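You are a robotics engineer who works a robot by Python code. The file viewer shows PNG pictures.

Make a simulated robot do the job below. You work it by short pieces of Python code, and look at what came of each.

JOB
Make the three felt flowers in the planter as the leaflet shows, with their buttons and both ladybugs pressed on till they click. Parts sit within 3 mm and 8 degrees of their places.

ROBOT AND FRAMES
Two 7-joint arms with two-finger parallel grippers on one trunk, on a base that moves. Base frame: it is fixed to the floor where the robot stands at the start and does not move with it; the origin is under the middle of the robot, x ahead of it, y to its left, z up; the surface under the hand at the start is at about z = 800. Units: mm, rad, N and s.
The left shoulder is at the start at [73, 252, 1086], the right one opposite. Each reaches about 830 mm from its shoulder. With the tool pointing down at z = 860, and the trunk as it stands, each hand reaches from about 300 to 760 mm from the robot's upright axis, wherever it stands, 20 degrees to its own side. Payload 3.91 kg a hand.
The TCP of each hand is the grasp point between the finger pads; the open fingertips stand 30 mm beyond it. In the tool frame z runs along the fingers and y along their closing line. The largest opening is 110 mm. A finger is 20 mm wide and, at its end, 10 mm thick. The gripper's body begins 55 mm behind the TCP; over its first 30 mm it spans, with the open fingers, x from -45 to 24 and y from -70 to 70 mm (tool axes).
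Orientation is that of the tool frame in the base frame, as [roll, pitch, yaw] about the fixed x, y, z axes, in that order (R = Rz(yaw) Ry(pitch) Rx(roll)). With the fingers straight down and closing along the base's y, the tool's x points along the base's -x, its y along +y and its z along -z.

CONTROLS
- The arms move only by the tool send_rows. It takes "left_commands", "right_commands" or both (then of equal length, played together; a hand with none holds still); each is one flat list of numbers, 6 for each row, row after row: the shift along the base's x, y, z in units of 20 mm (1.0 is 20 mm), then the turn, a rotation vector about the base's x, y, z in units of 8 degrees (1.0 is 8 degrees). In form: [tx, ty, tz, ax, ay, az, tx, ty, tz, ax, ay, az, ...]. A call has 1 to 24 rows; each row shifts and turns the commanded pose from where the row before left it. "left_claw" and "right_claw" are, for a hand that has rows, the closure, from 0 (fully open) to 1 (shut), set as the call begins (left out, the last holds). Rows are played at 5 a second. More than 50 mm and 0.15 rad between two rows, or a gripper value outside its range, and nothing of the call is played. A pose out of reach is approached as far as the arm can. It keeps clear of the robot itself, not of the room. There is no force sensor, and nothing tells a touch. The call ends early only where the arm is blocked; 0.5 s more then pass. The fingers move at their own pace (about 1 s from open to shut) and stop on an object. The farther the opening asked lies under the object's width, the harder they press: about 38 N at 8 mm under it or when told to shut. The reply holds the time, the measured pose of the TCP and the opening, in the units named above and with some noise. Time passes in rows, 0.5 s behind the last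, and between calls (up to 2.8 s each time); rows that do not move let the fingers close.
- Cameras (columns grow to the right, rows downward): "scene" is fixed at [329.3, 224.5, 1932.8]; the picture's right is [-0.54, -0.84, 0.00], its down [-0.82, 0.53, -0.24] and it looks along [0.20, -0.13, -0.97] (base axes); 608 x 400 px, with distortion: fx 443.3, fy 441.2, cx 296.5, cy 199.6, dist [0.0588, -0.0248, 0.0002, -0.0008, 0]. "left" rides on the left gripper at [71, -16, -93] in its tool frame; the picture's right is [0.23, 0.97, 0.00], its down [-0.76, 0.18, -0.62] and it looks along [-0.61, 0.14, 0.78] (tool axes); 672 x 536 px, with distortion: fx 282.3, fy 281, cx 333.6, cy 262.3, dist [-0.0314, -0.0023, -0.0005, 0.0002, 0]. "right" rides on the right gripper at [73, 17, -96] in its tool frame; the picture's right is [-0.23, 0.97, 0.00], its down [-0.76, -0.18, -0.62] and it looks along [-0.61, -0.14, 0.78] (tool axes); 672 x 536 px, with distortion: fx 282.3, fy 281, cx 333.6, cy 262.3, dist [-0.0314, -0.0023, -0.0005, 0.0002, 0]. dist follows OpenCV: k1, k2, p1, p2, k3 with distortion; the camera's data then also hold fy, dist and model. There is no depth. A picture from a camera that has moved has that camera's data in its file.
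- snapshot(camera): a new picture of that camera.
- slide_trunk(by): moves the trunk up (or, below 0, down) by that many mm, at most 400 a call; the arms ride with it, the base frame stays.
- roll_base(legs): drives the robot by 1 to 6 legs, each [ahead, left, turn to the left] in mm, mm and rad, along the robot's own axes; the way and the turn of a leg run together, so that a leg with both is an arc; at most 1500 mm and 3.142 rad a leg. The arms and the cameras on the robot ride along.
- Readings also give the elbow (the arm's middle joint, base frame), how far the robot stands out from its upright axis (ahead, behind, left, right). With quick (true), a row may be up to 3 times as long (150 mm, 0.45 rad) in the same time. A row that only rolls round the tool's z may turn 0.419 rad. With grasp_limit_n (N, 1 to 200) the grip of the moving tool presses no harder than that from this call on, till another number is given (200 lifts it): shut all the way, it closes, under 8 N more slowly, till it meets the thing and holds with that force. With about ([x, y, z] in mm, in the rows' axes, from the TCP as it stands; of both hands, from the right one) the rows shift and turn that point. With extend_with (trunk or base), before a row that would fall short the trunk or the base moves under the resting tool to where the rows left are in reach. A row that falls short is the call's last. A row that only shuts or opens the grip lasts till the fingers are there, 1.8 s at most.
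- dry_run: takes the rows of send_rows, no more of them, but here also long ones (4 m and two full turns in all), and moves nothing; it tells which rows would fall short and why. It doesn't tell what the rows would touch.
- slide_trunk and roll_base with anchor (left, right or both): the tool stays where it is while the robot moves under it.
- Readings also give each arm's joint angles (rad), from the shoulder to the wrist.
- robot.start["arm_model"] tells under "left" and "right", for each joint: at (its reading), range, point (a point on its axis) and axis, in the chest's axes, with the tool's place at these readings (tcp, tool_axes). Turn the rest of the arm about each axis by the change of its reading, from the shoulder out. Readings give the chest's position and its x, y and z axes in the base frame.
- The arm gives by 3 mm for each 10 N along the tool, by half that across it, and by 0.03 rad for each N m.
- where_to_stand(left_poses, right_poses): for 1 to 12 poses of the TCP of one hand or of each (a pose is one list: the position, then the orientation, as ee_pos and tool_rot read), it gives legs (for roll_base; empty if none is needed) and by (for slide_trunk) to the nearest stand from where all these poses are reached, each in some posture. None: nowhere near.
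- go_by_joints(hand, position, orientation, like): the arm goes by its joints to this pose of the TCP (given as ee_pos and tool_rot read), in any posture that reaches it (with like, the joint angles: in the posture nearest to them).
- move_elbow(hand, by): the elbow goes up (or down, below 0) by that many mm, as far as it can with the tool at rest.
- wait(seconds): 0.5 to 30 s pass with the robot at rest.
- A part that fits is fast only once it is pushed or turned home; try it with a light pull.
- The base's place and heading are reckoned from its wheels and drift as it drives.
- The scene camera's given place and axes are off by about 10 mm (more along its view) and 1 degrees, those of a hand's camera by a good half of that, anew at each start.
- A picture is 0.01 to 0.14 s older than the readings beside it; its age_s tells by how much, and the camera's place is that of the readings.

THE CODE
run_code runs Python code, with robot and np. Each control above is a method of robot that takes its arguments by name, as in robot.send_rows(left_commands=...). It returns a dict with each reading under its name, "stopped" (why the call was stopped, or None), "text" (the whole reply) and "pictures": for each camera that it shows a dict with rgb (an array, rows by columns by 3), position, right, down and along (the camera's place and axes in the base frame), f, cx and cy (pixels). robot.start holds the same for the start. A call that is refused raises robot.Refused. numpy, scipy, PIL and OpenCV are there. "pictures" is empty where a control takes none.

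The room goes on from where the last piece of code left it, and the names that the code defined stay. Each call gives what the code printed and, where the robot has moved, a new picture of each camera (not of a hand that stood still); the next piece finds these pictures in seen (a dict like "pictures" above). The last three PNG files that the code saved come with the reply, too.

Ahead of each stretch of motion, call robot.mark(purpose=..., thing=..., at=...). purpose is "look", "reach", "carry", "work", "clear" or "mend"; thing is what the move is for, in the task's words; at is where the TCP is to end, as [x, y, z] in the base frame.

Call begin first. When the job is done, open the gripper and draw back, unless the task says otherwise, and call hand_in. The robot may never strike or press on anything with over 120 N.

Request:
begin()

```text
The code runs in /workdir/runs/start0.
t: 0.0
left_ee_pos: [408.0, 143.2, 1081.4]
left_tool_rot: [-3.141, 0.001, 3.141]
left_grip_width: 109.9
left_joint angles: [2.566, 0.67, -1.511, 1.998, 2.046, -1.724, 1.377]
left_elbow: [321.6, 435.1, 1211.1]
right_ee_pos: [375.6, -214.9, 1153.9]
right_tool_rot: [3.141, 0.0, -3.141]
right_grip_width: 110.0
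right_joint angles: [0.253, 2.461, 0.831, 1.993, -0.663, 1.499, -2.243]
right_elbow: [168.2, -445.0, 1340.8]
trunk travel left (down, up): [-350.0, 164.0]
robot x, y, heading: [-2.0, -3.1, 0.003]
stands out: [452.0, 306.0, 499.0, 522.0]
chest position: [55.3, -0.0, 1095.9]
chest axes: [[0.8595, 0.0, -0.5112], [0.0, 1.0, 0.0], [0.5112, 0.0, 0.8595]]
at 0 s; pictures: scene, right, left
```

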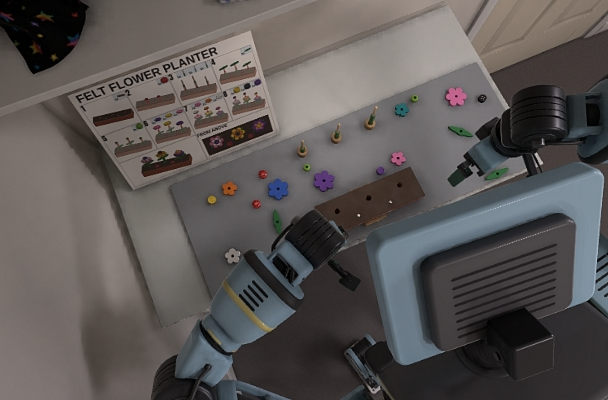

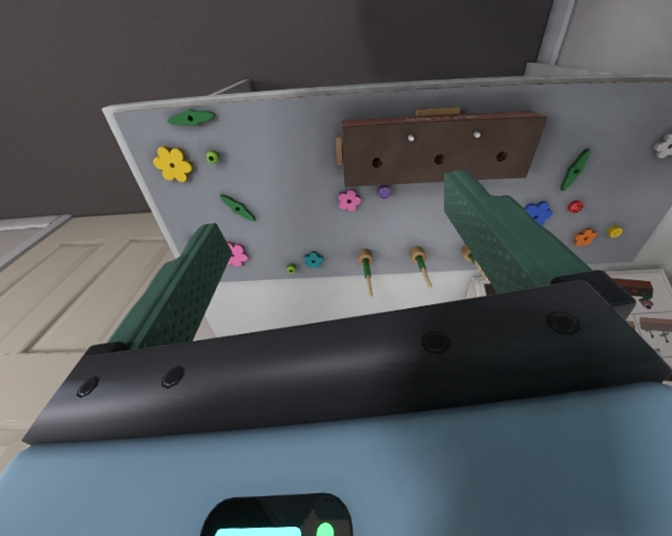

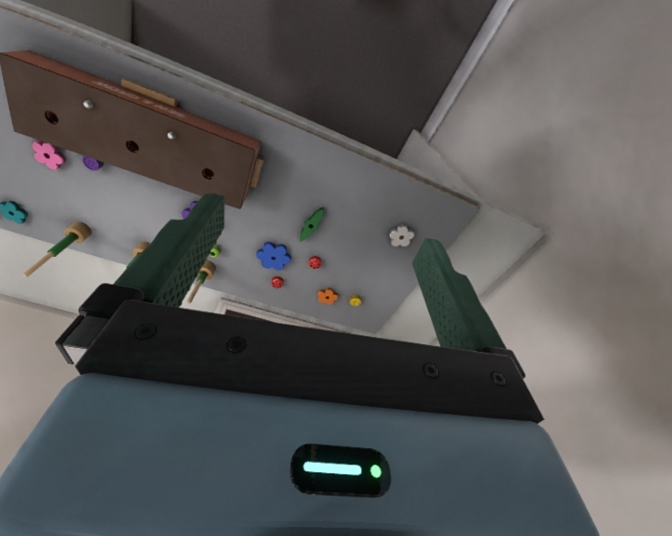

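```python
from PIL import Image
import cv2, os
print(os.getcwd())
print(robot.start.keys())
P=robot.start['pictures']
for k,v in P.items():
    print(k,{a:(b if a!='rgb' else b.shape) for a,b in v.items()})
print(robot.start['arm_model'])
def crop(rgb,box,s,name):
    im=Image.fromarray(rgb).crop(box); im=im.resize((im.width*s,im.height*s),Image.LANCZOS); im.save(name); return im
crop(P['scene']['rgb'],(60,20,300,200),6,'a.png')
crop(P['scene']['rgb'],(160,60,540,290),4,'b.png')
```

```text
/workdir/runs/start0
dict_keys(['stopped', 'text', 't', 'left_ee_pos', 'left_tool_rot', 'left_grip_width', 'left_joint angles', 'left_elbow', 'right_ee_pos', 'right_tool_rot', 'right_grip_width', 'right_joint angles', 'right_elbow', 'trunk travel left (down, up)', 'robot x, y, heading', 'stands out', 'chest position', 'chest axes', 'pictures', 'arm_model'])
scene {'position': array([ 329.3,  224.5, 1932.8]), 'right': array([-0.5421, -0.8403,  0.    ]), 'down': array([-0.8167,  0.5269, -0.2354]), 'along': array([ 0.1978, -0.1276, -0.9719]), 'f': 443.3, 'cx': 296.5, 'cy': 199.6, 'fy': 441.2, 'dist': array([ 0.0588, -0.0248,  0.0002, -0.0008,  0.    ]), 'model': 'radial', 'age_s': 0.141, 'rgb': (400, 608, 3)}
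right {'position': array([ 303.5, -197.8, 1249.7]), 'right': array([ 2.257e-01,  9.742e-01, -6.000e-04]), 'down': array([ 0.762 , -0.1761,  0.6233]), 'along': array([ 0.607 , -0.1411, -0.782 ]), 'f': 282.3, 'cx': 333.6, 'cy': 262.3, 'fy': 281.0, 'dist': array([-0.0314, -0.0023, -0.0005,  0.0002,  0.    ]), 'model': 'radial', 'age_s': 0.141, 'rgb': (536, 672, 3)}
left {'position': array([ 335.6,  127.6, 1174.8]), 'right': array([-2.279e-01,  9.737e-01,  1.000e-04]), 'down': array([0.7614, 0.1781, 0.6233]), 'along': array([ 0.6069,  0.1421, -0.7819]), 'f': 282.3, 'cx': 333.6, 'cy': 262.3, 'fy': 281.0, 'dist': array([-0.0314, -0.0023, -0.0005,  0.0002,  0.    ]), 'model': 'radial', 'age_s': 0.122, 'rgb': (536, 672, 3)}
{'left': {'at': [2.56528, 0.66951, -1.51163, 1.99858, 2.04465, -1.72491, 1.37741], 'range': [[-1.15192, 2.96706], [-0.40143, 2.56563], [-2.56563, 2.56563], [0.03491, 2.51327], [-2.86234, 2.86234], [-2.00713, 2.00713], [-3.00197, 3.00197]], 'point': [[20.0, 182.0, 0.0], [20.0, 252.0, 0.0], [62.7, 314.0, 65.6], [170.9, 435.0, 235.4], [194.5, 346.9, 282.7], [212.2, 144.3, 330.5], [240.3, 144.3, 283.3]], 'axis': [[0.0, -1.0, 0.0], [-0.8384, 0.0, 0.545], [-0.4274, -0.6205, -0.6575], [0.857, -0.0463, -0.5133], [-0.0848, 0.9697, -0.2291], [-0.8434, -0.1923, -0.5016], [-0.5112, 0.0, 0.8595]], 'slides': [False, False, False, False, False, False, False], 'tcp': [309.3, 144.3, 167.2], 'tool_axes': [[-0.8595, 0.0, -0.5112], [0.0, 1.0, 0.0], [0.5112, 0.0, -0.8595]]}, 'right': {'at': [0.2529, 2.46126, 0.8299, 1.99299, -0.66357, 1.49871, -2.24222], 'range': [[-1.15192, 2.96706], [-0.40143, 2.56563], [-2.56563, 2.56563], [0.03491, 2.51327], [-2.86234, 2.86234], [-2.00713, 2.00713], [-3.00197, 3.00197]], 'point': [[20.0, -182.0, 0.0], [20.0, -252.0, 0.0], [0.6, -314.8, 75.1],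 [-28.6, -444.1, 269.0], [28.7, -377.5, 322.3], [147.7, -214.4, 375.7], [175.9, -214.4, 328.5]], 'axis': [[0.0, -1.0, 0.0], [-0.9682, 0.0, -0.2502], [-0.1945, -0.629, 0.7527], [-0.8206, 0.5247, 0.2264], [0.5698, 0.781, 0.2555], [-0.6729, 0.6219, -0.4005], [0.5115, 0.0001, -0.8593]], 'slides': [False, False, False, False, False, False, False], 'tcp': [244.9, -214.3, 212.5], 'tool_axes': [[-0.8593, -0.0001, -0.5115], [-0.0001, 1.0, 0.0], [0.5115, 0.0001, -0.8593]]}}
at 0 s; pictures: a.png, b.png
```

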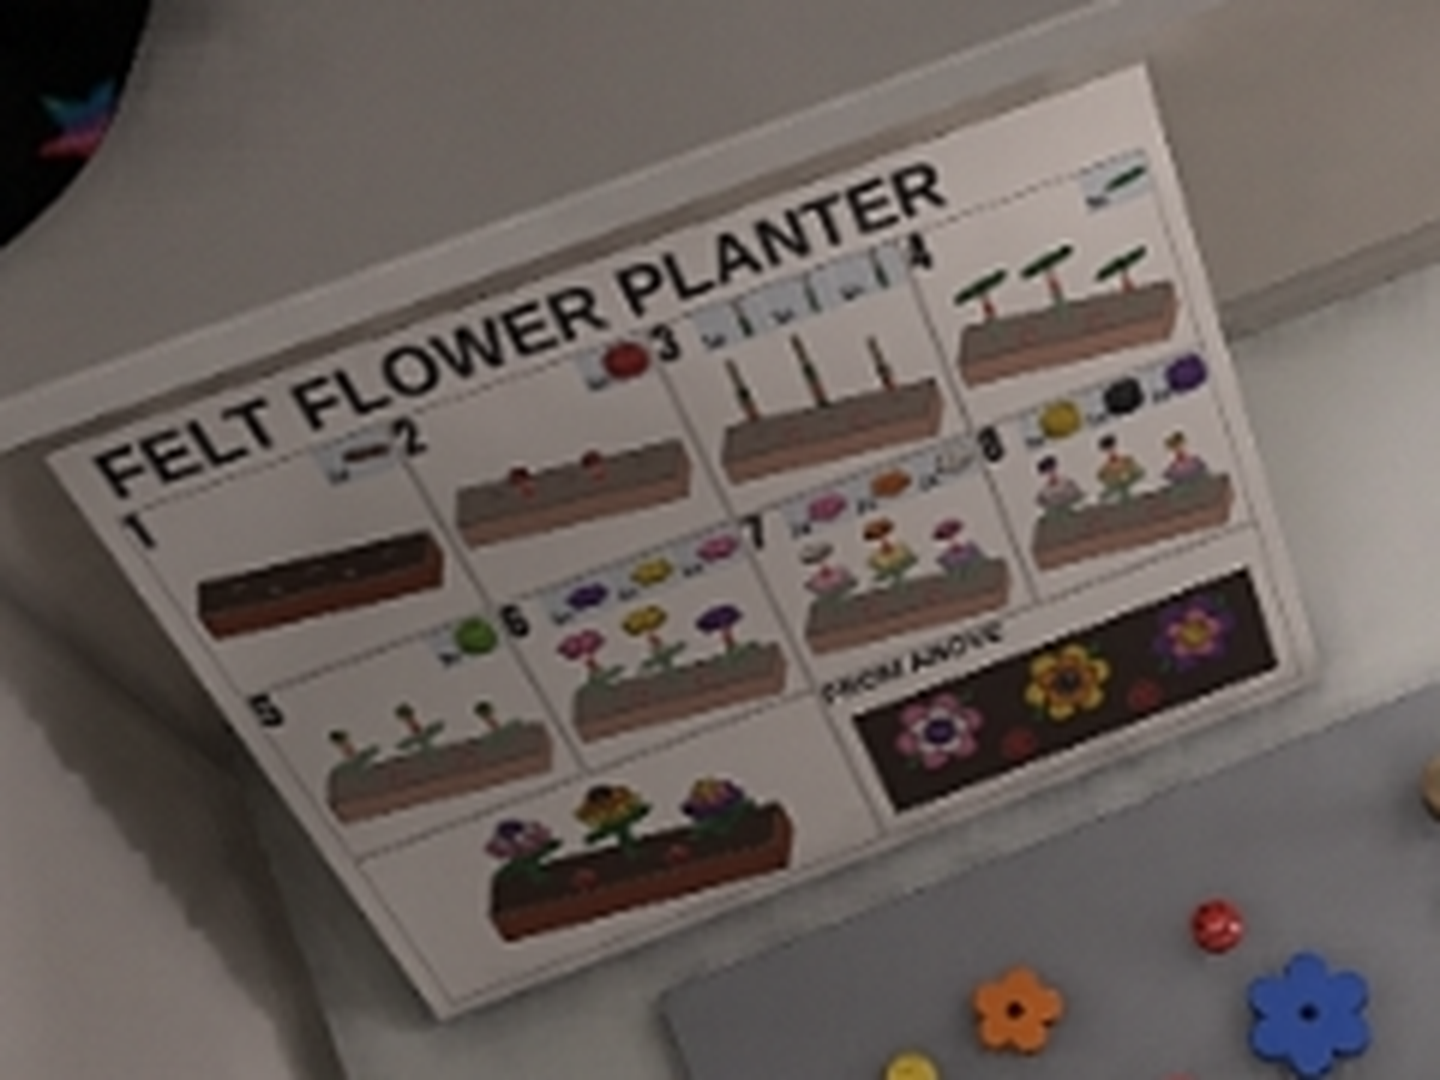

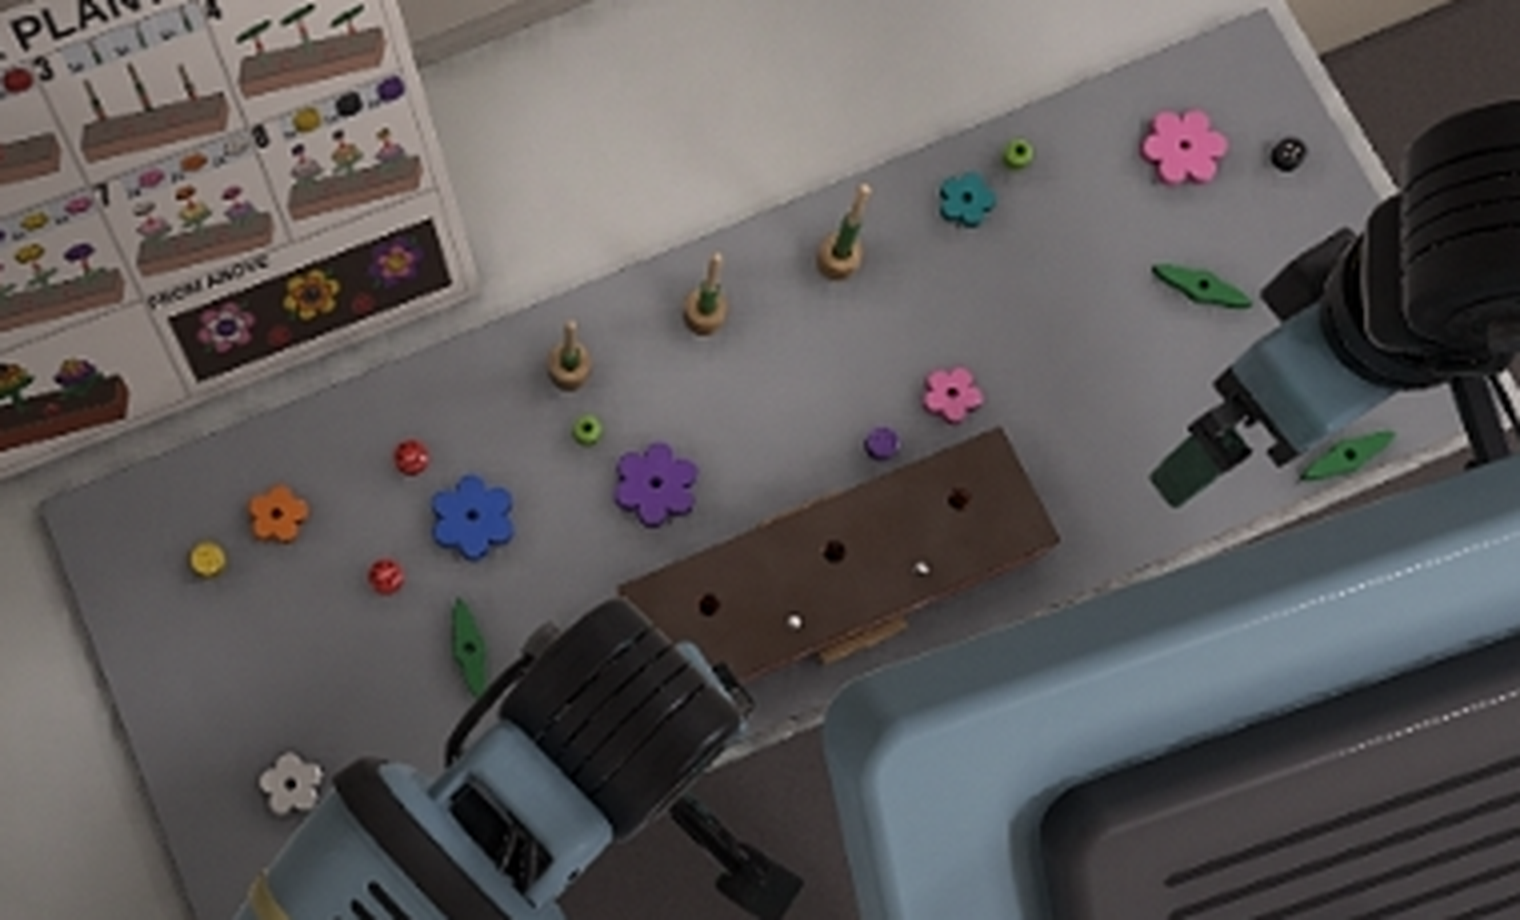

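```python
def snap(cam,n=1):
    acc=None
    for i in range(n):
        r=robot.snapshot(camera=cam); p=r['pictures'][cam]
        acc=p['rgb'].astype(np.float64) if acc is None else acc+p['rgb']
    p=dict(p); p['f32']=acc/n; p['rgb']=np.clip(acc/n+.5,0,255).astype(np.uint8); p['r']={k:v for k,v in r.items() if k!='pictures'}
    return p
S0=snap('scene',12); L0=snap('left',6); R0=snap('right',6)
print(S0['r']['text'])
src=np.float32([[60+46/6,20+457/6],[60+1143/6,20+63/6],[60+1312/6,20+690/6],[60+440/6,20+1022/6]])-0.5
W,H=1680,1188
M=cv2.getPerspectiveTransform(src,np.float32([[0,0],[W,0],[W,H],[0,H]]))
im=cv2.warpPerspective(S0['f32'].astype(np.float32),M,(W,H),flags=cv2.INTER_LANCZOS4)
im=np.clip(im*1.55,0,255).astype(np.uint8)
Image.fromarray(im).save('a.png')
crop(R0['rgb'],(90,70,672,320),3,'b.png')
crop(L0['rgb'],(0,30,480,340),3,'c.png')
```

```text
taken
at 0 s; pictures: a.png, b.png, c.png
```

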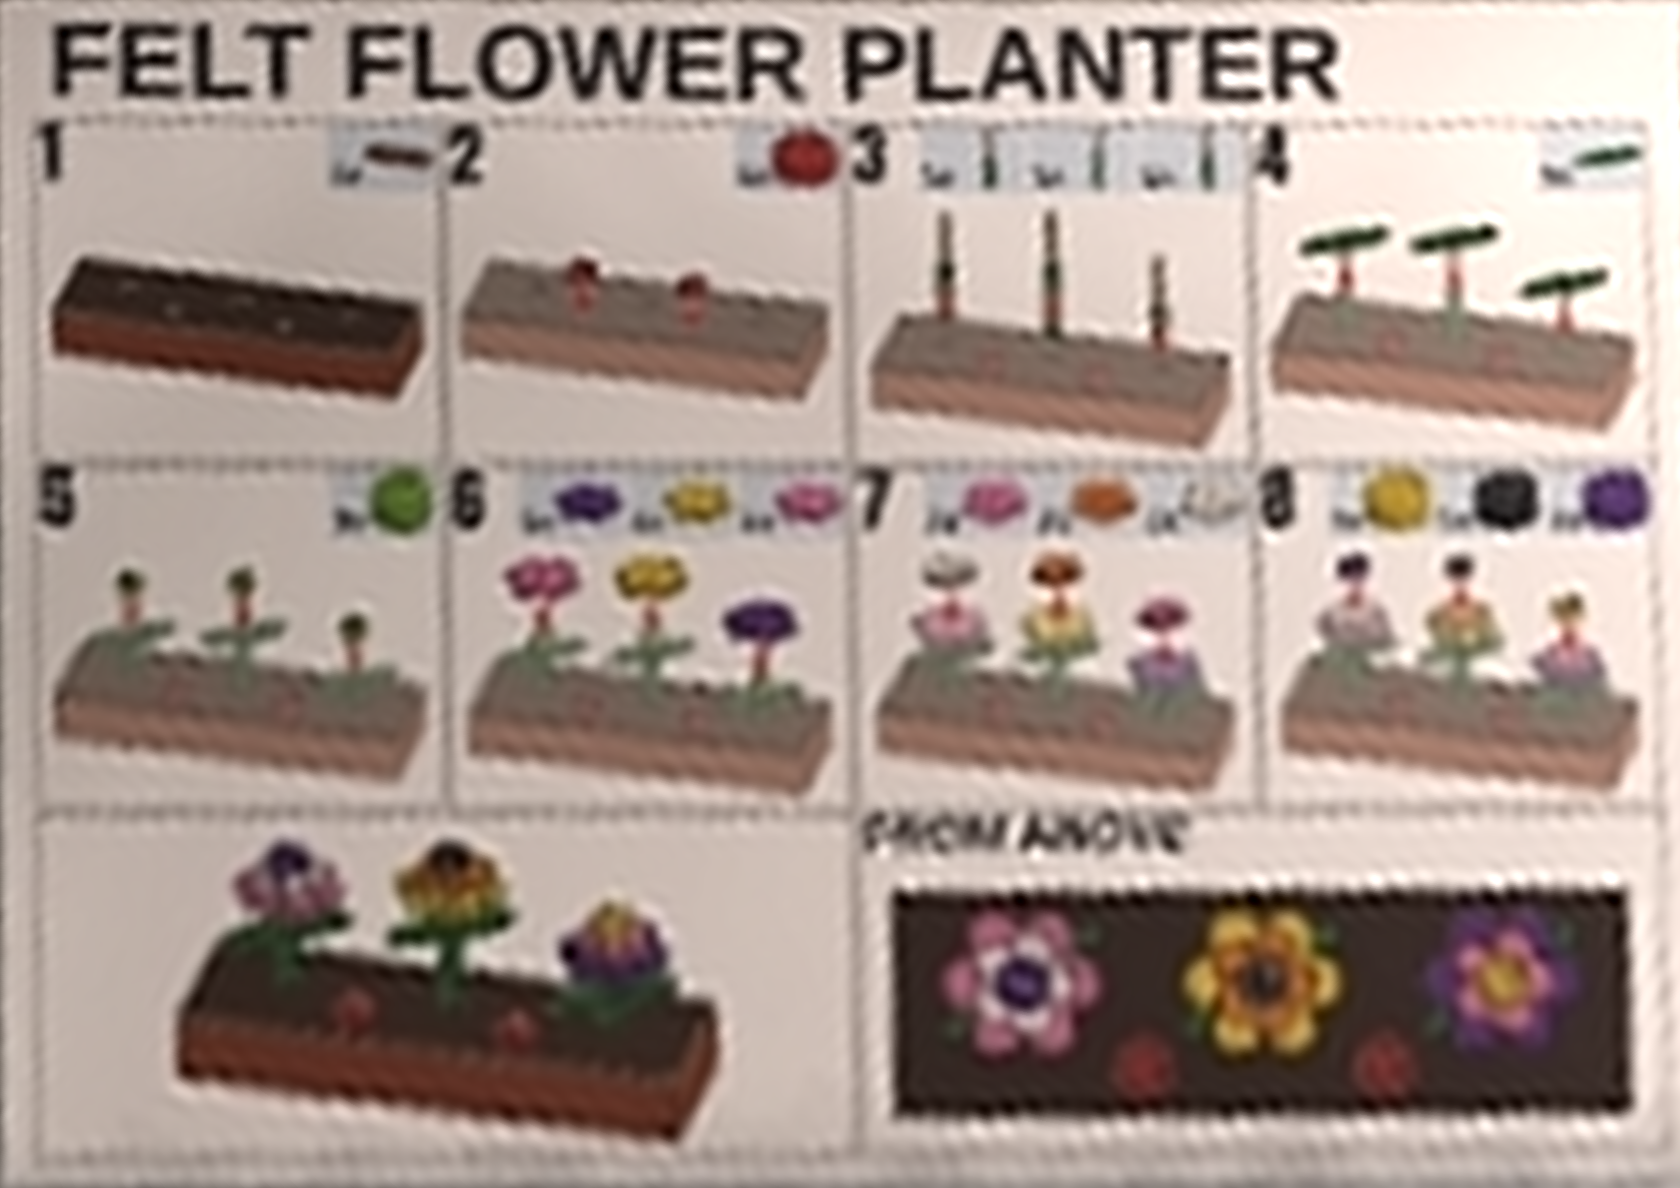

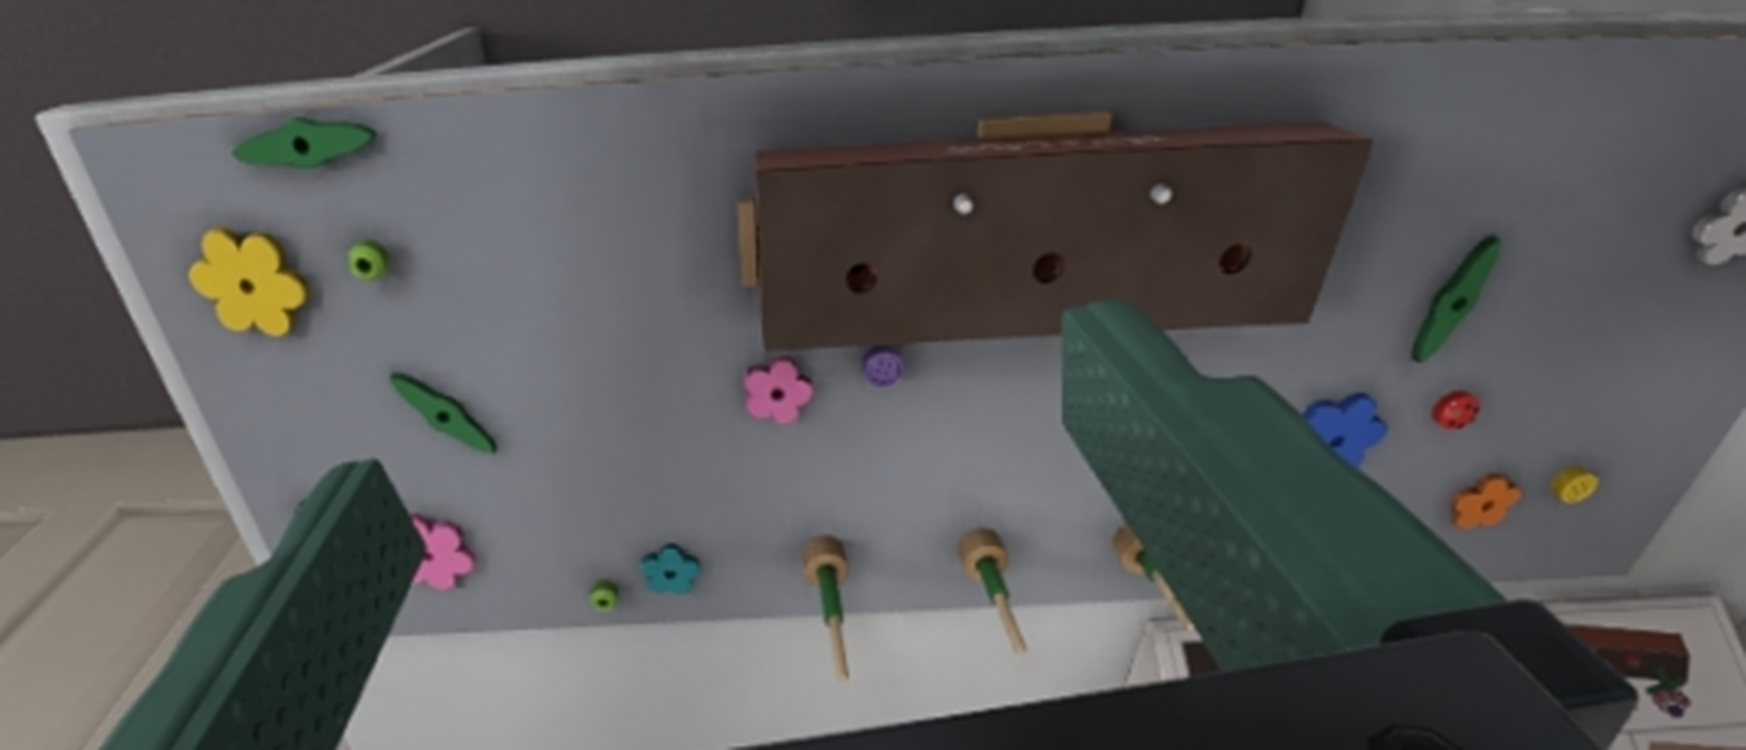

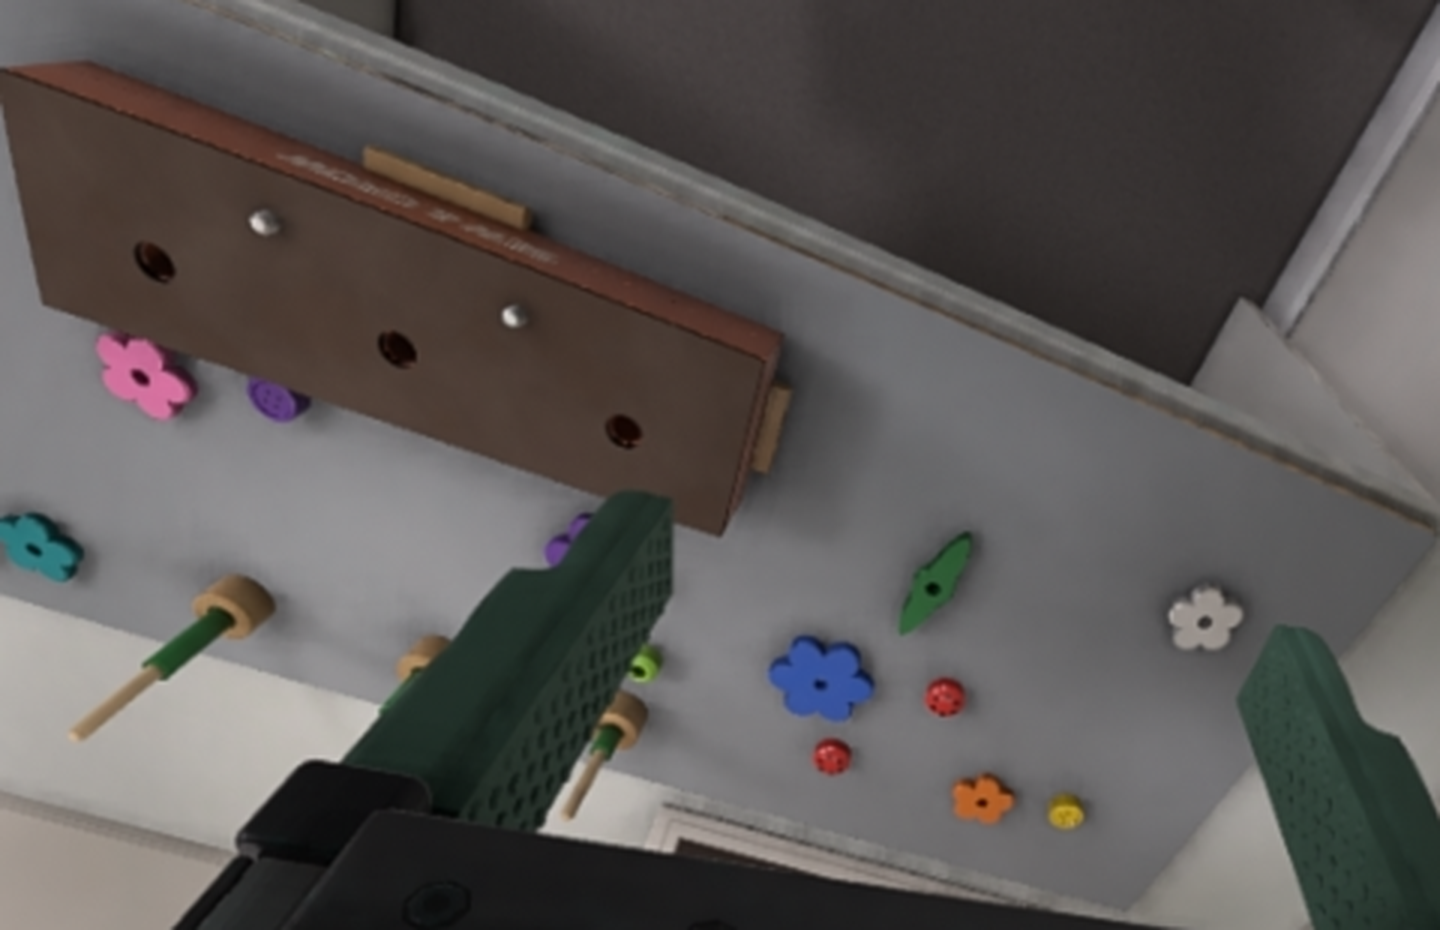

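```python
from scipy.spatial.transform import Rotation as Rot
from scipy.optimize import least_squares
np.set_printoptions(precision=2,suppress=True,linewidth=160)
def Kof(p): return np.array([[p['f'],0,p['cx']],[0,p['fy'],p['cy']],[0,0,1.]])
def orth(M):
    u,s,vt=np.linalg.svd(M); return u@vt
def camRt(p): return orth(np.array([p['right'],p['down'],p['along']]).T), np.array(p['position'],float)
def projRt(p,R,t,X):
    X=np.atleast_2d(X); c=(X-t)@R; x=c[:,0]/c[:,2]; y=c[:,1]/c[:,2]; k1,k2,p1,p2,k3=p['dist']
    r2=x*x+y*y; d=1+k1*r2+k2*r2*r2
    xd=x*d+2*p1*x*y+p2*(r2+2*x*x); yd=y*d+p1*(r2+2*y*y)+2*p2*x*y
    return np.c_[p['f']*xd+p['cx'],p['fy']*yd+p['cy']]
def rayRt(p,R,uv):
    uv=np.atleast_2d(np.array(uv,float))
    n=cv2.undistortPointsIter(uv.reshape(-1,1,2),Kof(p),np.array(p['dist']),None,None,(3,50,1e-9)).reshape(-1,2)
    d=np.c_[n,np.ones(len(n))]@R.T
    return d/np.linalg.norm(d,axis=1)[:,None]
def onz0(p,uv,z):
    R,t=camRt(p); d=rayRt(p,R,uv); return t+d*((z-t[2])/d[:,2])[:,None]
def c2p(x,y,box,s): return (box[0]+(x+.5)/s-.5, box[1]+(y+.5)/s-.5)
sb=(160,60); rb=(90,70); lb=(0,30)
obs={
'holeR':dict(s=(958,499),r=(861,278),l=(154,261)),
'holeM':dict(s=(834,551),r=(1048,268),l=(397,349)),
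'holeL':dict(s=(708,605),r=(1235,258),l=(624,430)),
'studR':dict(s=(922,568),r=(963,204),l=(264,222)),
'studL':dict(s=(795,621),r=(1161,194),l=(514,316)),
'pinkS':dict(s=(952,392),r=(777,394),l=(140,377)),
'purpB':dict(s=(882,442),r=(883,367),l=(274,400)),
'teal':dict(s=(967,197),r=(670,574),l=(33,549)),
'leafL':dict(s=(469,648),r=(1459,303),l=(932,588)),
'blue':dict(s=(472,515),r=(1336,441),l=(820,685)),
'bug1':dict(s=(386,576),r=(1457,410),l=(945,697)),
'bug2':dict(s=(411,457),l=(832,757)),
'orange':dict(s=(276,513),r=(1487,506),l=(982,802)),
'yelB':dict(s=(207,558),r=(1577,486),l=(1066,813)),
'white':dict(s=(290,784),r=(1741,229),l=(1205,622)),
'leafR1':dict(s=(1203,285),r=(443,416)),
'leafR2':dict(s=(1350,454),r=(301,145)),
'beadR1':dict(s=(1020,150),r=(603,602)),
'beadL':dict(s=(587,427),l=(637,668)),
'tipT':dict(s=(864,188),r=(843,676),l=(77,736)),
'tipM':dict(s=(716,258),r=(1020,649)),
'tipS':dict(s=(571,325),l=(569,814)),
'cFR':dict(s=(1001,427),r=(765,351),l=(43,303)),
'cNR':dict(s=(1060,541),r=(757,170),l=(0,70)),
'cFL':dict(s=(619,587),r=(1309,322),l=(722,535)),
'cNL':dict(r=(1370,140),l=(765,360)),
}
pics={'s':S0,'r':R0,'l':L0}; bx={'s':(sb,4),'r':(rb,3),'l':(lb,3)}
O={k:{c:np.array(c2p(*uv,*bx[c])) for c,uv in v.items()} for k,v in obs.items()}
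def tri(rays):
    A=np.zeros((3,3));b=np.zeros(3)
    for t,d in rays:
        Pm=np.eye(3)-np.outer(d,d);A+=Pm;b+=Pm@t
    return np.linalg.solve(A,b)
names=list(O)
X0=np.array([tri([(camRt(pics[c])[1],rayRt(pics[c],camRt(pics[c])[0],uv)[0]) for c,uv in O[k].items()]) for k in names])
def res(x):
    out=[];C={}
    for i,c in enumerate('srl'):
        R,t=camRt(pics[c]); d=x[6*i:6*i+6]; C[c]=(Rot.from_rotvec(d[:3]).as_matrix()@R,t+d[3:])
        s=1 if c=='s' else .55
        out+=list(d[:3]/(np.radians(.6)*s))+list(d[3:]/(6*s))
    X=x[18:].reshape(-1,3)
    for k,Xk in zip(names,X):
        for c,uv in O[k].items(): out+=list((projRt(pics[c],*C[c],Xk)[0]-uv)/.4)
    return np.array(out)
sol=least_squares(res,np.r_[np.zeros(18),X0.ravel()])
print(sol.cost, sol.x[:18].reshape(3,6)*[57.3,57.3,57.3,1,1,1])
XX=dict(zip(names,sol.x[18:].reshape(-1,3)))
for k,a in zip(names,X0): print(k,a,XX[k])
```

```text
19.39277692486273 [[-0.52 -0.64 -0.34  4.38  3.34  1.57]
 [ 0.04 -0.08 -0.18  6.66 -0.18 -6.59]
 [-0.13  0.05 -0.07 -7.99 -0.83  6.11]]
holeR [ 453.83 -164.23  840.4 ] [ 457.73 -169.85  843.1 ]
holeM [467.65 -76.68 843.91] [473.13 -83.16 842.66]
holeL [480.58   9.92 847.37] [487.77   3.77 842.27]
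studR [ 429.32 -115.65  844.94] [ 433.95 -121.15  846.27]
studL [443.21 -28.37 848.86] [449.07 -34.37 846.22]
pinkS [ 519.37 -215.94  809.51] [ 523.99 -222.28  810.59]
purpB [ 515.86 -155.75  811.93] [ 521.54 -162.57  811.31]
teal [ 626.79 -306.6   812.34] [ 633.33 -315.26  810.82]
leafL [542.63 145.71 819.64] [553.03 142.38 810.2 ]
blue [615.63  97.3  820.17] [627.89  92.83 810.65]
bug1 [611.57 164.85 817.11] [624.01 162.14 807.03]
bug2 [658.07 113.11 836.93] [685.02 104.73 806.66]
orange [685.64 201.89 818.88] [700.09 199.97 808.85]
yelB [683.53 254.49 818.42] [697.51 253.7  808.85]
white [531.21 285.16 818.18] [541.62 284.96 809.03]
leafR1 [ 479.05 -395.05  828.5 ] [ 494.4  -410.52  808.64]
leafR2 [ 337.22 -418.24  795.35] [ 346.41 -415.57  807.54]
beadR1 [ 623.06 -350.05  832.77] [ 640.05 -362.02  819.52]
beadL [609.61  12.77 850.21] [636.16  -4.48 814.8 ]
tipT [ 638.6  -206.18  917.23] [ 645.94 -214.34  915.94]
tipM [ 649.62 -109.69  905.36] [ 662.63 -115.71  900.85]
tipS [655.95  -2.61 906.52] [679.76 -17.09 885.7 ]
cFR [ 478.89 -215.99  840.45] [ 483.   -221.52  842.94]
cNR [ 397.44 -204.    835.14] [ 401.14 -207.62  840.97]
cFL [519.64  49.98 849.12] [528.75  44.52 841.48]
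cNL [446.44  62.24 842.46] [447.29  58.43 839.69]
at 0 s; pictures: none, as the robot has not moved
```

```python
for i in range(5):
    r=robot.snapshot(camera='left'); p=r['pictures']['left']; print(p['position'],p['along']*100,p['right']*100, r.keys())
print(robot.start['text'])
C={}
for i,c in enumerate('srl'):
    R,t=camRt(pics[c]); d=sol.x[6*i:6*i+6]; C[c]=(Rot.from_rotvec(d[:3]).as_matrix()@R,t+d[3:])
def ortho(p,R,t,z,xr,yr,s,gain=1.3):
    xs=np.arange(xr[1],xr[0],-1/s); ys=np.arange(yr[1],yr[0],-1/s)
    Y,X=np.meshgrid(ys,xs); uv=projRt(p,R,t,np.c_[X.ravel(),Y.ravel(),np.full(X.size,z)]).astype(np.float32)
    src=p['f32'].astype(np.float32) if 'f32' in p else p['rgb'].astype(np.float32)
    im=cv2.remap(src,uv[:,0].reshape(X.shape),uv[:,1].reshape(X.shape),cv2.INTER_CUBIC)
    return np.clip(im*gain,0,255).astype(np.uint8)
def grid(im,xr,yr,s,step=50):
    im=im.copy()
    for x in range(int(np.ceil(xr[0]/step))*step,int(xr[1]),step):
        v=int((xr[1]-x)*s); cv2.line(im,(0,v),(12,v),(255,255,0),1); cv2.putText(im,str(x),(14,v+4),0,.45,(255,255,0))
    for y in range(int(np.ceil(yr[0]/step))*step,int(yr[1]),step):
        u=int((yr[1]-y)*s); cv2.line(im,(u,0),(u,12),(255,255,0),1); cv2.putText(im,str(y),(u-15,26),0,.45,(255,255,0))
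    return im
xr=(300,1000);yr=(-560,420)
Image.fromarray(grid(ortho(S0,*C['s'],809,xr,yr,1.6),xr,yr,1.6)).save('a.png')
xr=(300,760)
Image.fromarray(grid(ortho(R0,*C['r'],809,xr,yr,1.6),xr,yr,1.6)).save('b.png')
src=np.float32([[60+46/6,20+457/6],[60+1143/6,20+63/6],[60+1312/6,20+690/6],[60+440/6,20+1022/6]])-0.5
im=cv2.warpPerspective(S0['f32'].astype(np.float32),np.array([[2,0,-1700],[0,2,-1700],[0,0,1]])@M,(1640,620),flags=cv2.INTER_CUBIC)
Image.fromarray(np.clip((im/255*1.8)**.8*255,0,255).astype(np.uint8)).save('c.png')
```

```text
[ 335.6  127.6 1174.8] [ 60.69  14.21 -78.19] [-22.79  97.37   0.01] dict_keys(['stopped', 'text', 'taken', 'pictures'])
[ 335.6  127.6 1174.8] [ 60.69  14.21 -78.19] [-22.79  97.37   0.01] dict_keys(['stopped', 'text', 'taken', 'pictures'])
[ 335.6  127.6 1174.8] [ 60.69  14.21 -78.19] [-22.79  97.37   0.01] dict_keys(['stopped', 'text', 'taken', 'pictures'])
[ 335.6  127.6 1174.8] [ 60.69  14.21 -78.19] [-22.79  97.37   0.01] dict_keys(['stopped', 'text', 'taken', 'pictures'])
[ 335.6  127.6 1174.8] [ 60.69  14.21 -78.19] [-22.79  97.37   0.01] dict_keys(['stopped', 'text', 'taken', 'pictures'])
t: 0.0
left_ee_pos: [408.0, 143.2, 1081.4]
left_tool_rot: [-3.141, 0.001, 3.141]
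left_grip_width: 109.9
left_joint angles: [2.566, 0.67, -1.511, 1.998, 2.046, -1.724, 1.377]
left_elbow: [321.6, 435.1, 1211.1]
right_ee_pos: [375.6, -214.9, 1153.9]
right_tool_rot: [3.141, 0.0, -3.141]
right_grip_width: 110.0
right_joint angles: [0.253, 2.461, 0.831, 1.993, -0.663, 1.499, -2.243]
right_elbow: [168.2, -445.0, 1340.8]
trunk travel left (down, up): [-350.0, 164.0]
robot x, y, heading: [-2.0, -3.1, 0.003]
stands out: [452.0, 306.0, 499.0, 522.0]
chest position: [55.3, -0.0, 1095.9]
chest axes: [[0.8595, 0.0, -0.5112], [0.0, 1.0, 0.0], [0.5112, 0.0, 0.8595]]
code4:27: RuntimeWarning: invalid value encountered in power
  Image.fromarray(np.clip((im/255*1.8)**.8*255,0,255).astype(np.uint8)).save('c.png')
code4:27: RuntimeWarning: invalid value encountered in cast
  Image.fromarray(np.clip((im/255*1.8)**.8*255,0,255).astype(np.uint8)).save('c.png')
at 0 s; pictures: a.png, b.png, c.png
```

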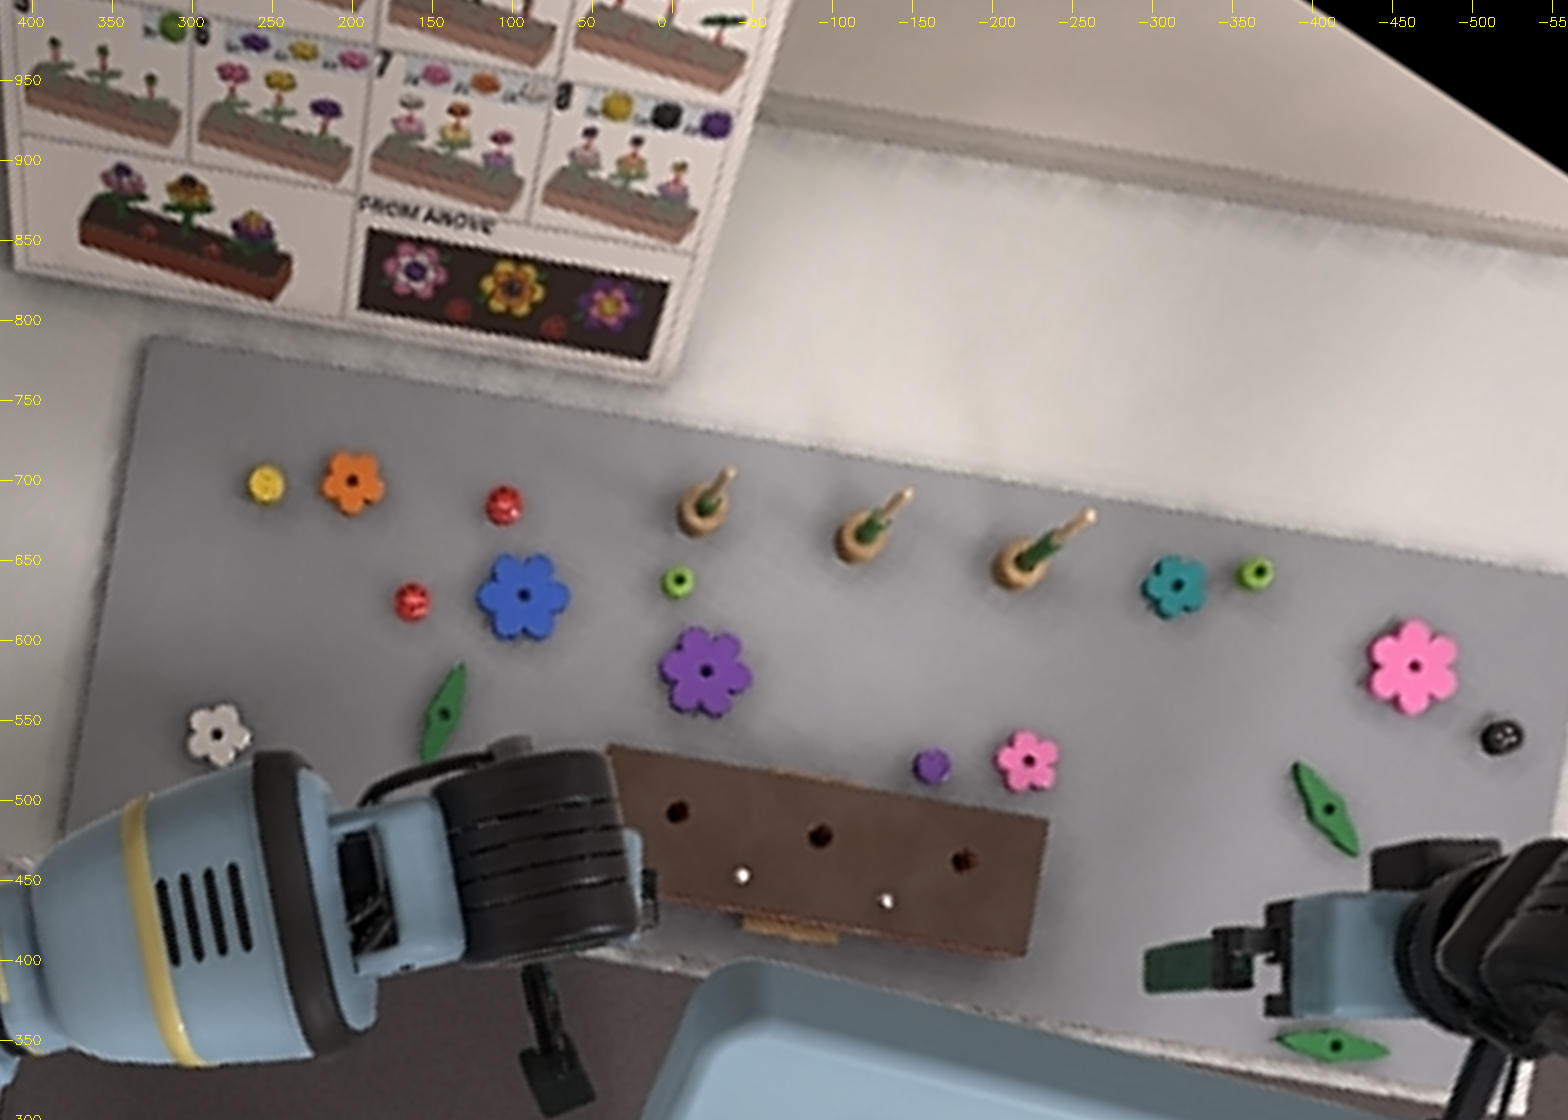

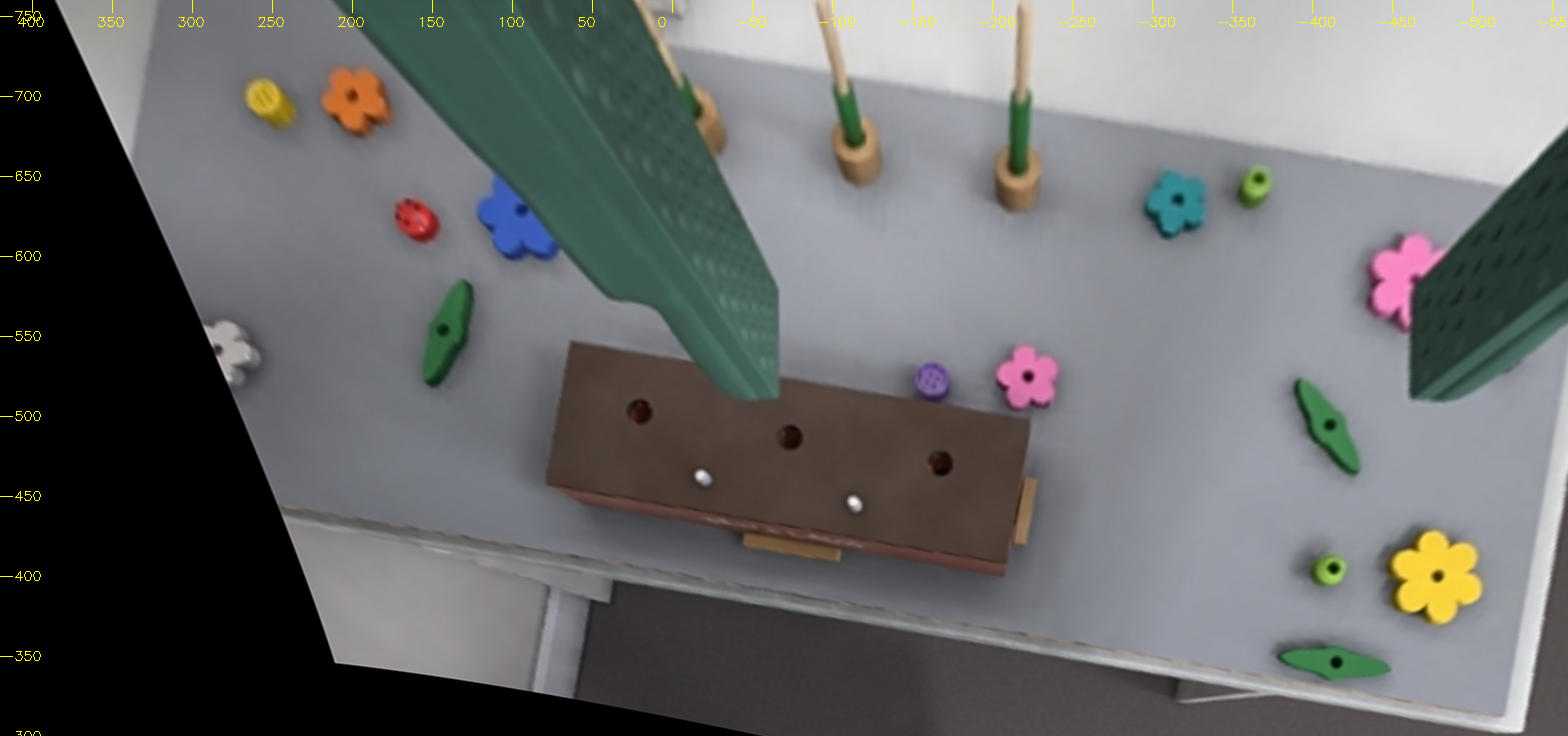

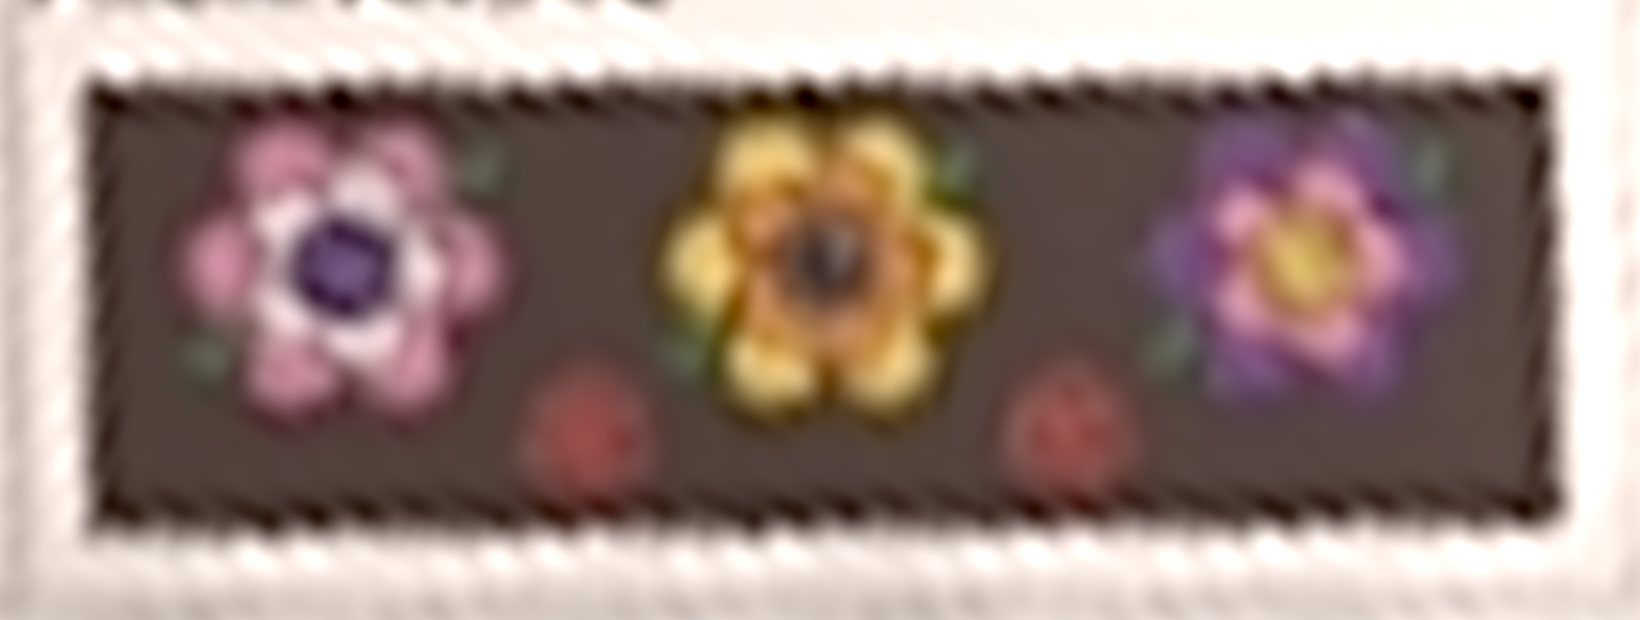

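```python
from scipy.interpolate import CubicSpline
RDOWN=np.diag([-1.,1.,-1.])
def Rz(d): return Rot.from_euler('z',d,degrees=True).as_matrix()
def Rtool(psi): return Rz(psi)@RDOWN
cmd={h:dict(p=np.array(robot.start[h+'_ee_pos'],float),psi=0.) for h in ('left','right')}
LOG=[]; VIEWS=[]
last={'r':robot.start}
def bez(ctrl,n=400):
    c=np.array(ctrl,float); s=np.linspace(0,1,n)[:,None,None]; q=np.repeat(c[None],n,0)
    while q.shape[1]>1: q=q[:,:-1]*(1-s)+q[:,1:]*s
    return q[:,0]
def rounded(pts,r=40):
    pts=[np.array(p,float) for p in pts]; out=[pts[0][None]]; cur=pts[0]
    for i in range(1,len(pts)-1):
        a,b,c=pts[i-1],pts[i],pts[i+1]; la=np.linalg.norm((b-a)[:3]); lc=np.linalg.norm((c-b)[:3])
        ri=r[i-1] if np.ndim(r) else r
        fa=min(ri/max(la,1e-6),.5 if i>1 else 1); fc=min(ri/max(lc,1e-6),.5 if i<len(pts)-2 else 1)
        p0=b+(a-b)*fa; p1=b+(c-b)*fc
        out.append(bez([cur,p0],100)); out.append(bez([p0,b,p1],100)); cur=p1
    out.append(bez([cur,pts[-1]],100)); return np.vstack(out)
def plan(start,wps,v=42,w=7.8,r=40,ramp=2.0,nmin=1):
    path=rounded([start]+list(wps),r); d=np.diff(path,axis=0)
    c=np.r_[0,np.cumsum(np.maximum(np.linalg.norm(d[:,:3],axis=1)/v,np.abs(d[:,3])/w)+1e-9)]
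    n=max(nmin,int(np.ceil(c[-1])))
    while True:
        k=np.arange(n)+.5; wt=np.minimum(1,np.minimum(k,n-k)/ramp)
        if wt.sum()>=c[-1]-1e-6: break
        n+=1
    s=np.r_[0,np.cumsum(wt)]/wt.sum()*c[-1]
    return np.array([np.interp(s,c,path[:,j]) for j in range(4)]).T
def torows(Q):
    d=np.diff(Q,axis=0); return np.c_[d[:,:3]/20,np.zeros((len(d),2)),d[:,3]/8]
def cur(h): return np.r_[cmd[h]['p'],cmd[h]['psi']]
def rdpsi(r,h):
    R=Rot.from_euler('xyz',r[h+'_tool_rot']).as_matrix()@RDOWN.T
    return Rot.from_matrix(R).as_euler('xyz',degrees=True)
def send(Qs,claws={},limit=None,quiet=False):
    n=max(len(Q) for Q in Qs.values())
    Qs={h:np.vstack([Q]+[Q[-1:]]*(n-len(Q))) for h,Q in Qs.items()}
    i=0; first=True
    while i<n-1:
        m=min(24,n-1-i); kw={}
        for h,Q in Qs.items():
            kw[h+'_commands']=[float(x) for x in torows(Q[i:i+m+1]).ravel()]
            if first and claws.get(h) is not None: kw[h+'_claw']=float(np.clip(1-claws[h]/110,0,1))
        if first and limit is not None: kw['grasp_limit_n']=limit
        r=robot.send_rows(**kw); first=False; i+=m
        for h,Q in Qs.items(): cmd[h]=dict(p=Q[i,:3].copy(),psi=Q[i,3])
        last['r']=r; LOG.append(dict(r={k:v for k,v in r.items() if k!='pictures'},cmd={h:cur(h) for h in cmd},cam={c:camRt(p) for c,p in r['pictures'].items()}))
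        if r['stopped']: print('STOPPED',r['stopped'],r['text']); break
    if not quiet:
        for h in Qs: print(f"t={r['t']:.1f}",h,'cmd',cur(h),'read',np.array(r[h+'_ee_pos']),rdpsi(r,h),'grip',r[h+'_grip_width'],'q',np.array(r[h+'_joint angles']))
    return r
def go(h,wps,open=None,limit=None,quiet=False,**k):
    return send({h:plan(cur(h),wps,**k)},{h:open},limit,quiet)
def dry(h,wps,start=None,**k):
    pts=np.array([cur(h)]+list(wps),float)
    return robot.dry_run(**{h+'_commands':[float(x) for x in torows(pts).ravel()]})['text']
def view(cam,tag,n=3):
    p=snap(cam,n); p['tag']=tag; p['cam']=cam; p['read']={k:v for k,v in last['r'].items() if k!='pictures'}; p['obs']={}
    VIEWS.append(p); return p
for p,c in ((L0,'left'),(R0,'right'),(S0,'scene')):
    p['tag']='start';p['cam']=c;p['read']={k:v for k,v in robot.start.items() if k!='pictures'};p['obs']={k:v[c[0]] for k,v in O.items() if c[0] in v}; VIEWS.append(p)
print(dry('left',[[640,112,1000,0],[685,105,832,0],[685,105,920,0],[434,-121,920,0],[434,-121,875,0],[434,-121,920,0],[624,162,920,0],[624,162,832,0],[624,162,930,0],[697,254,930,0],[697,254,832,0],[697,254,1000,0],[458,-170,1000,0],[458,-170,940,0]]))
print(dry('right',[[494,-410,900,33],[494,-410,832,33],[494,-410,1000,33],[473,-83,1000,-65],[473,-83,900,-65],[473,-83,1000,-65],[346,-416,900,-96],[346,-416,832,-96],[346,-416,900,-96],[583,-463,900,-30],[583,-463,832,-30],[538,-517,832,-30],[538,-517,1000,-30],[680,-17,1000,0],[680,-17,880,0]]))
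```

```text
left hand would fall short: row 13, 14 (row 13: the arm would meet the robot's body; short by 42.0 mm and 0.0 rad; no clear posture reaches the last pose from here; it does with the base -71.0 mm ahead and -71.0 to the left; it does with the tool turned by [-0.262, 0.0, 0.0] rad about the base axes; with extend_with the robot looks for a place from which the rows are in reach)
right hand would fall short: row 1, 2, 3, 4, 5, 6, 14, 15 (row 1: joint 7 at its end (1 is at the shoulder); short by 34.0 mm and 0.052 rad; the last pose is in reach with the trunk moved by -100.0 mm; with extend_with the robot looks for a place from which the rows are in reach)
at 0 s; pictures: scene
```

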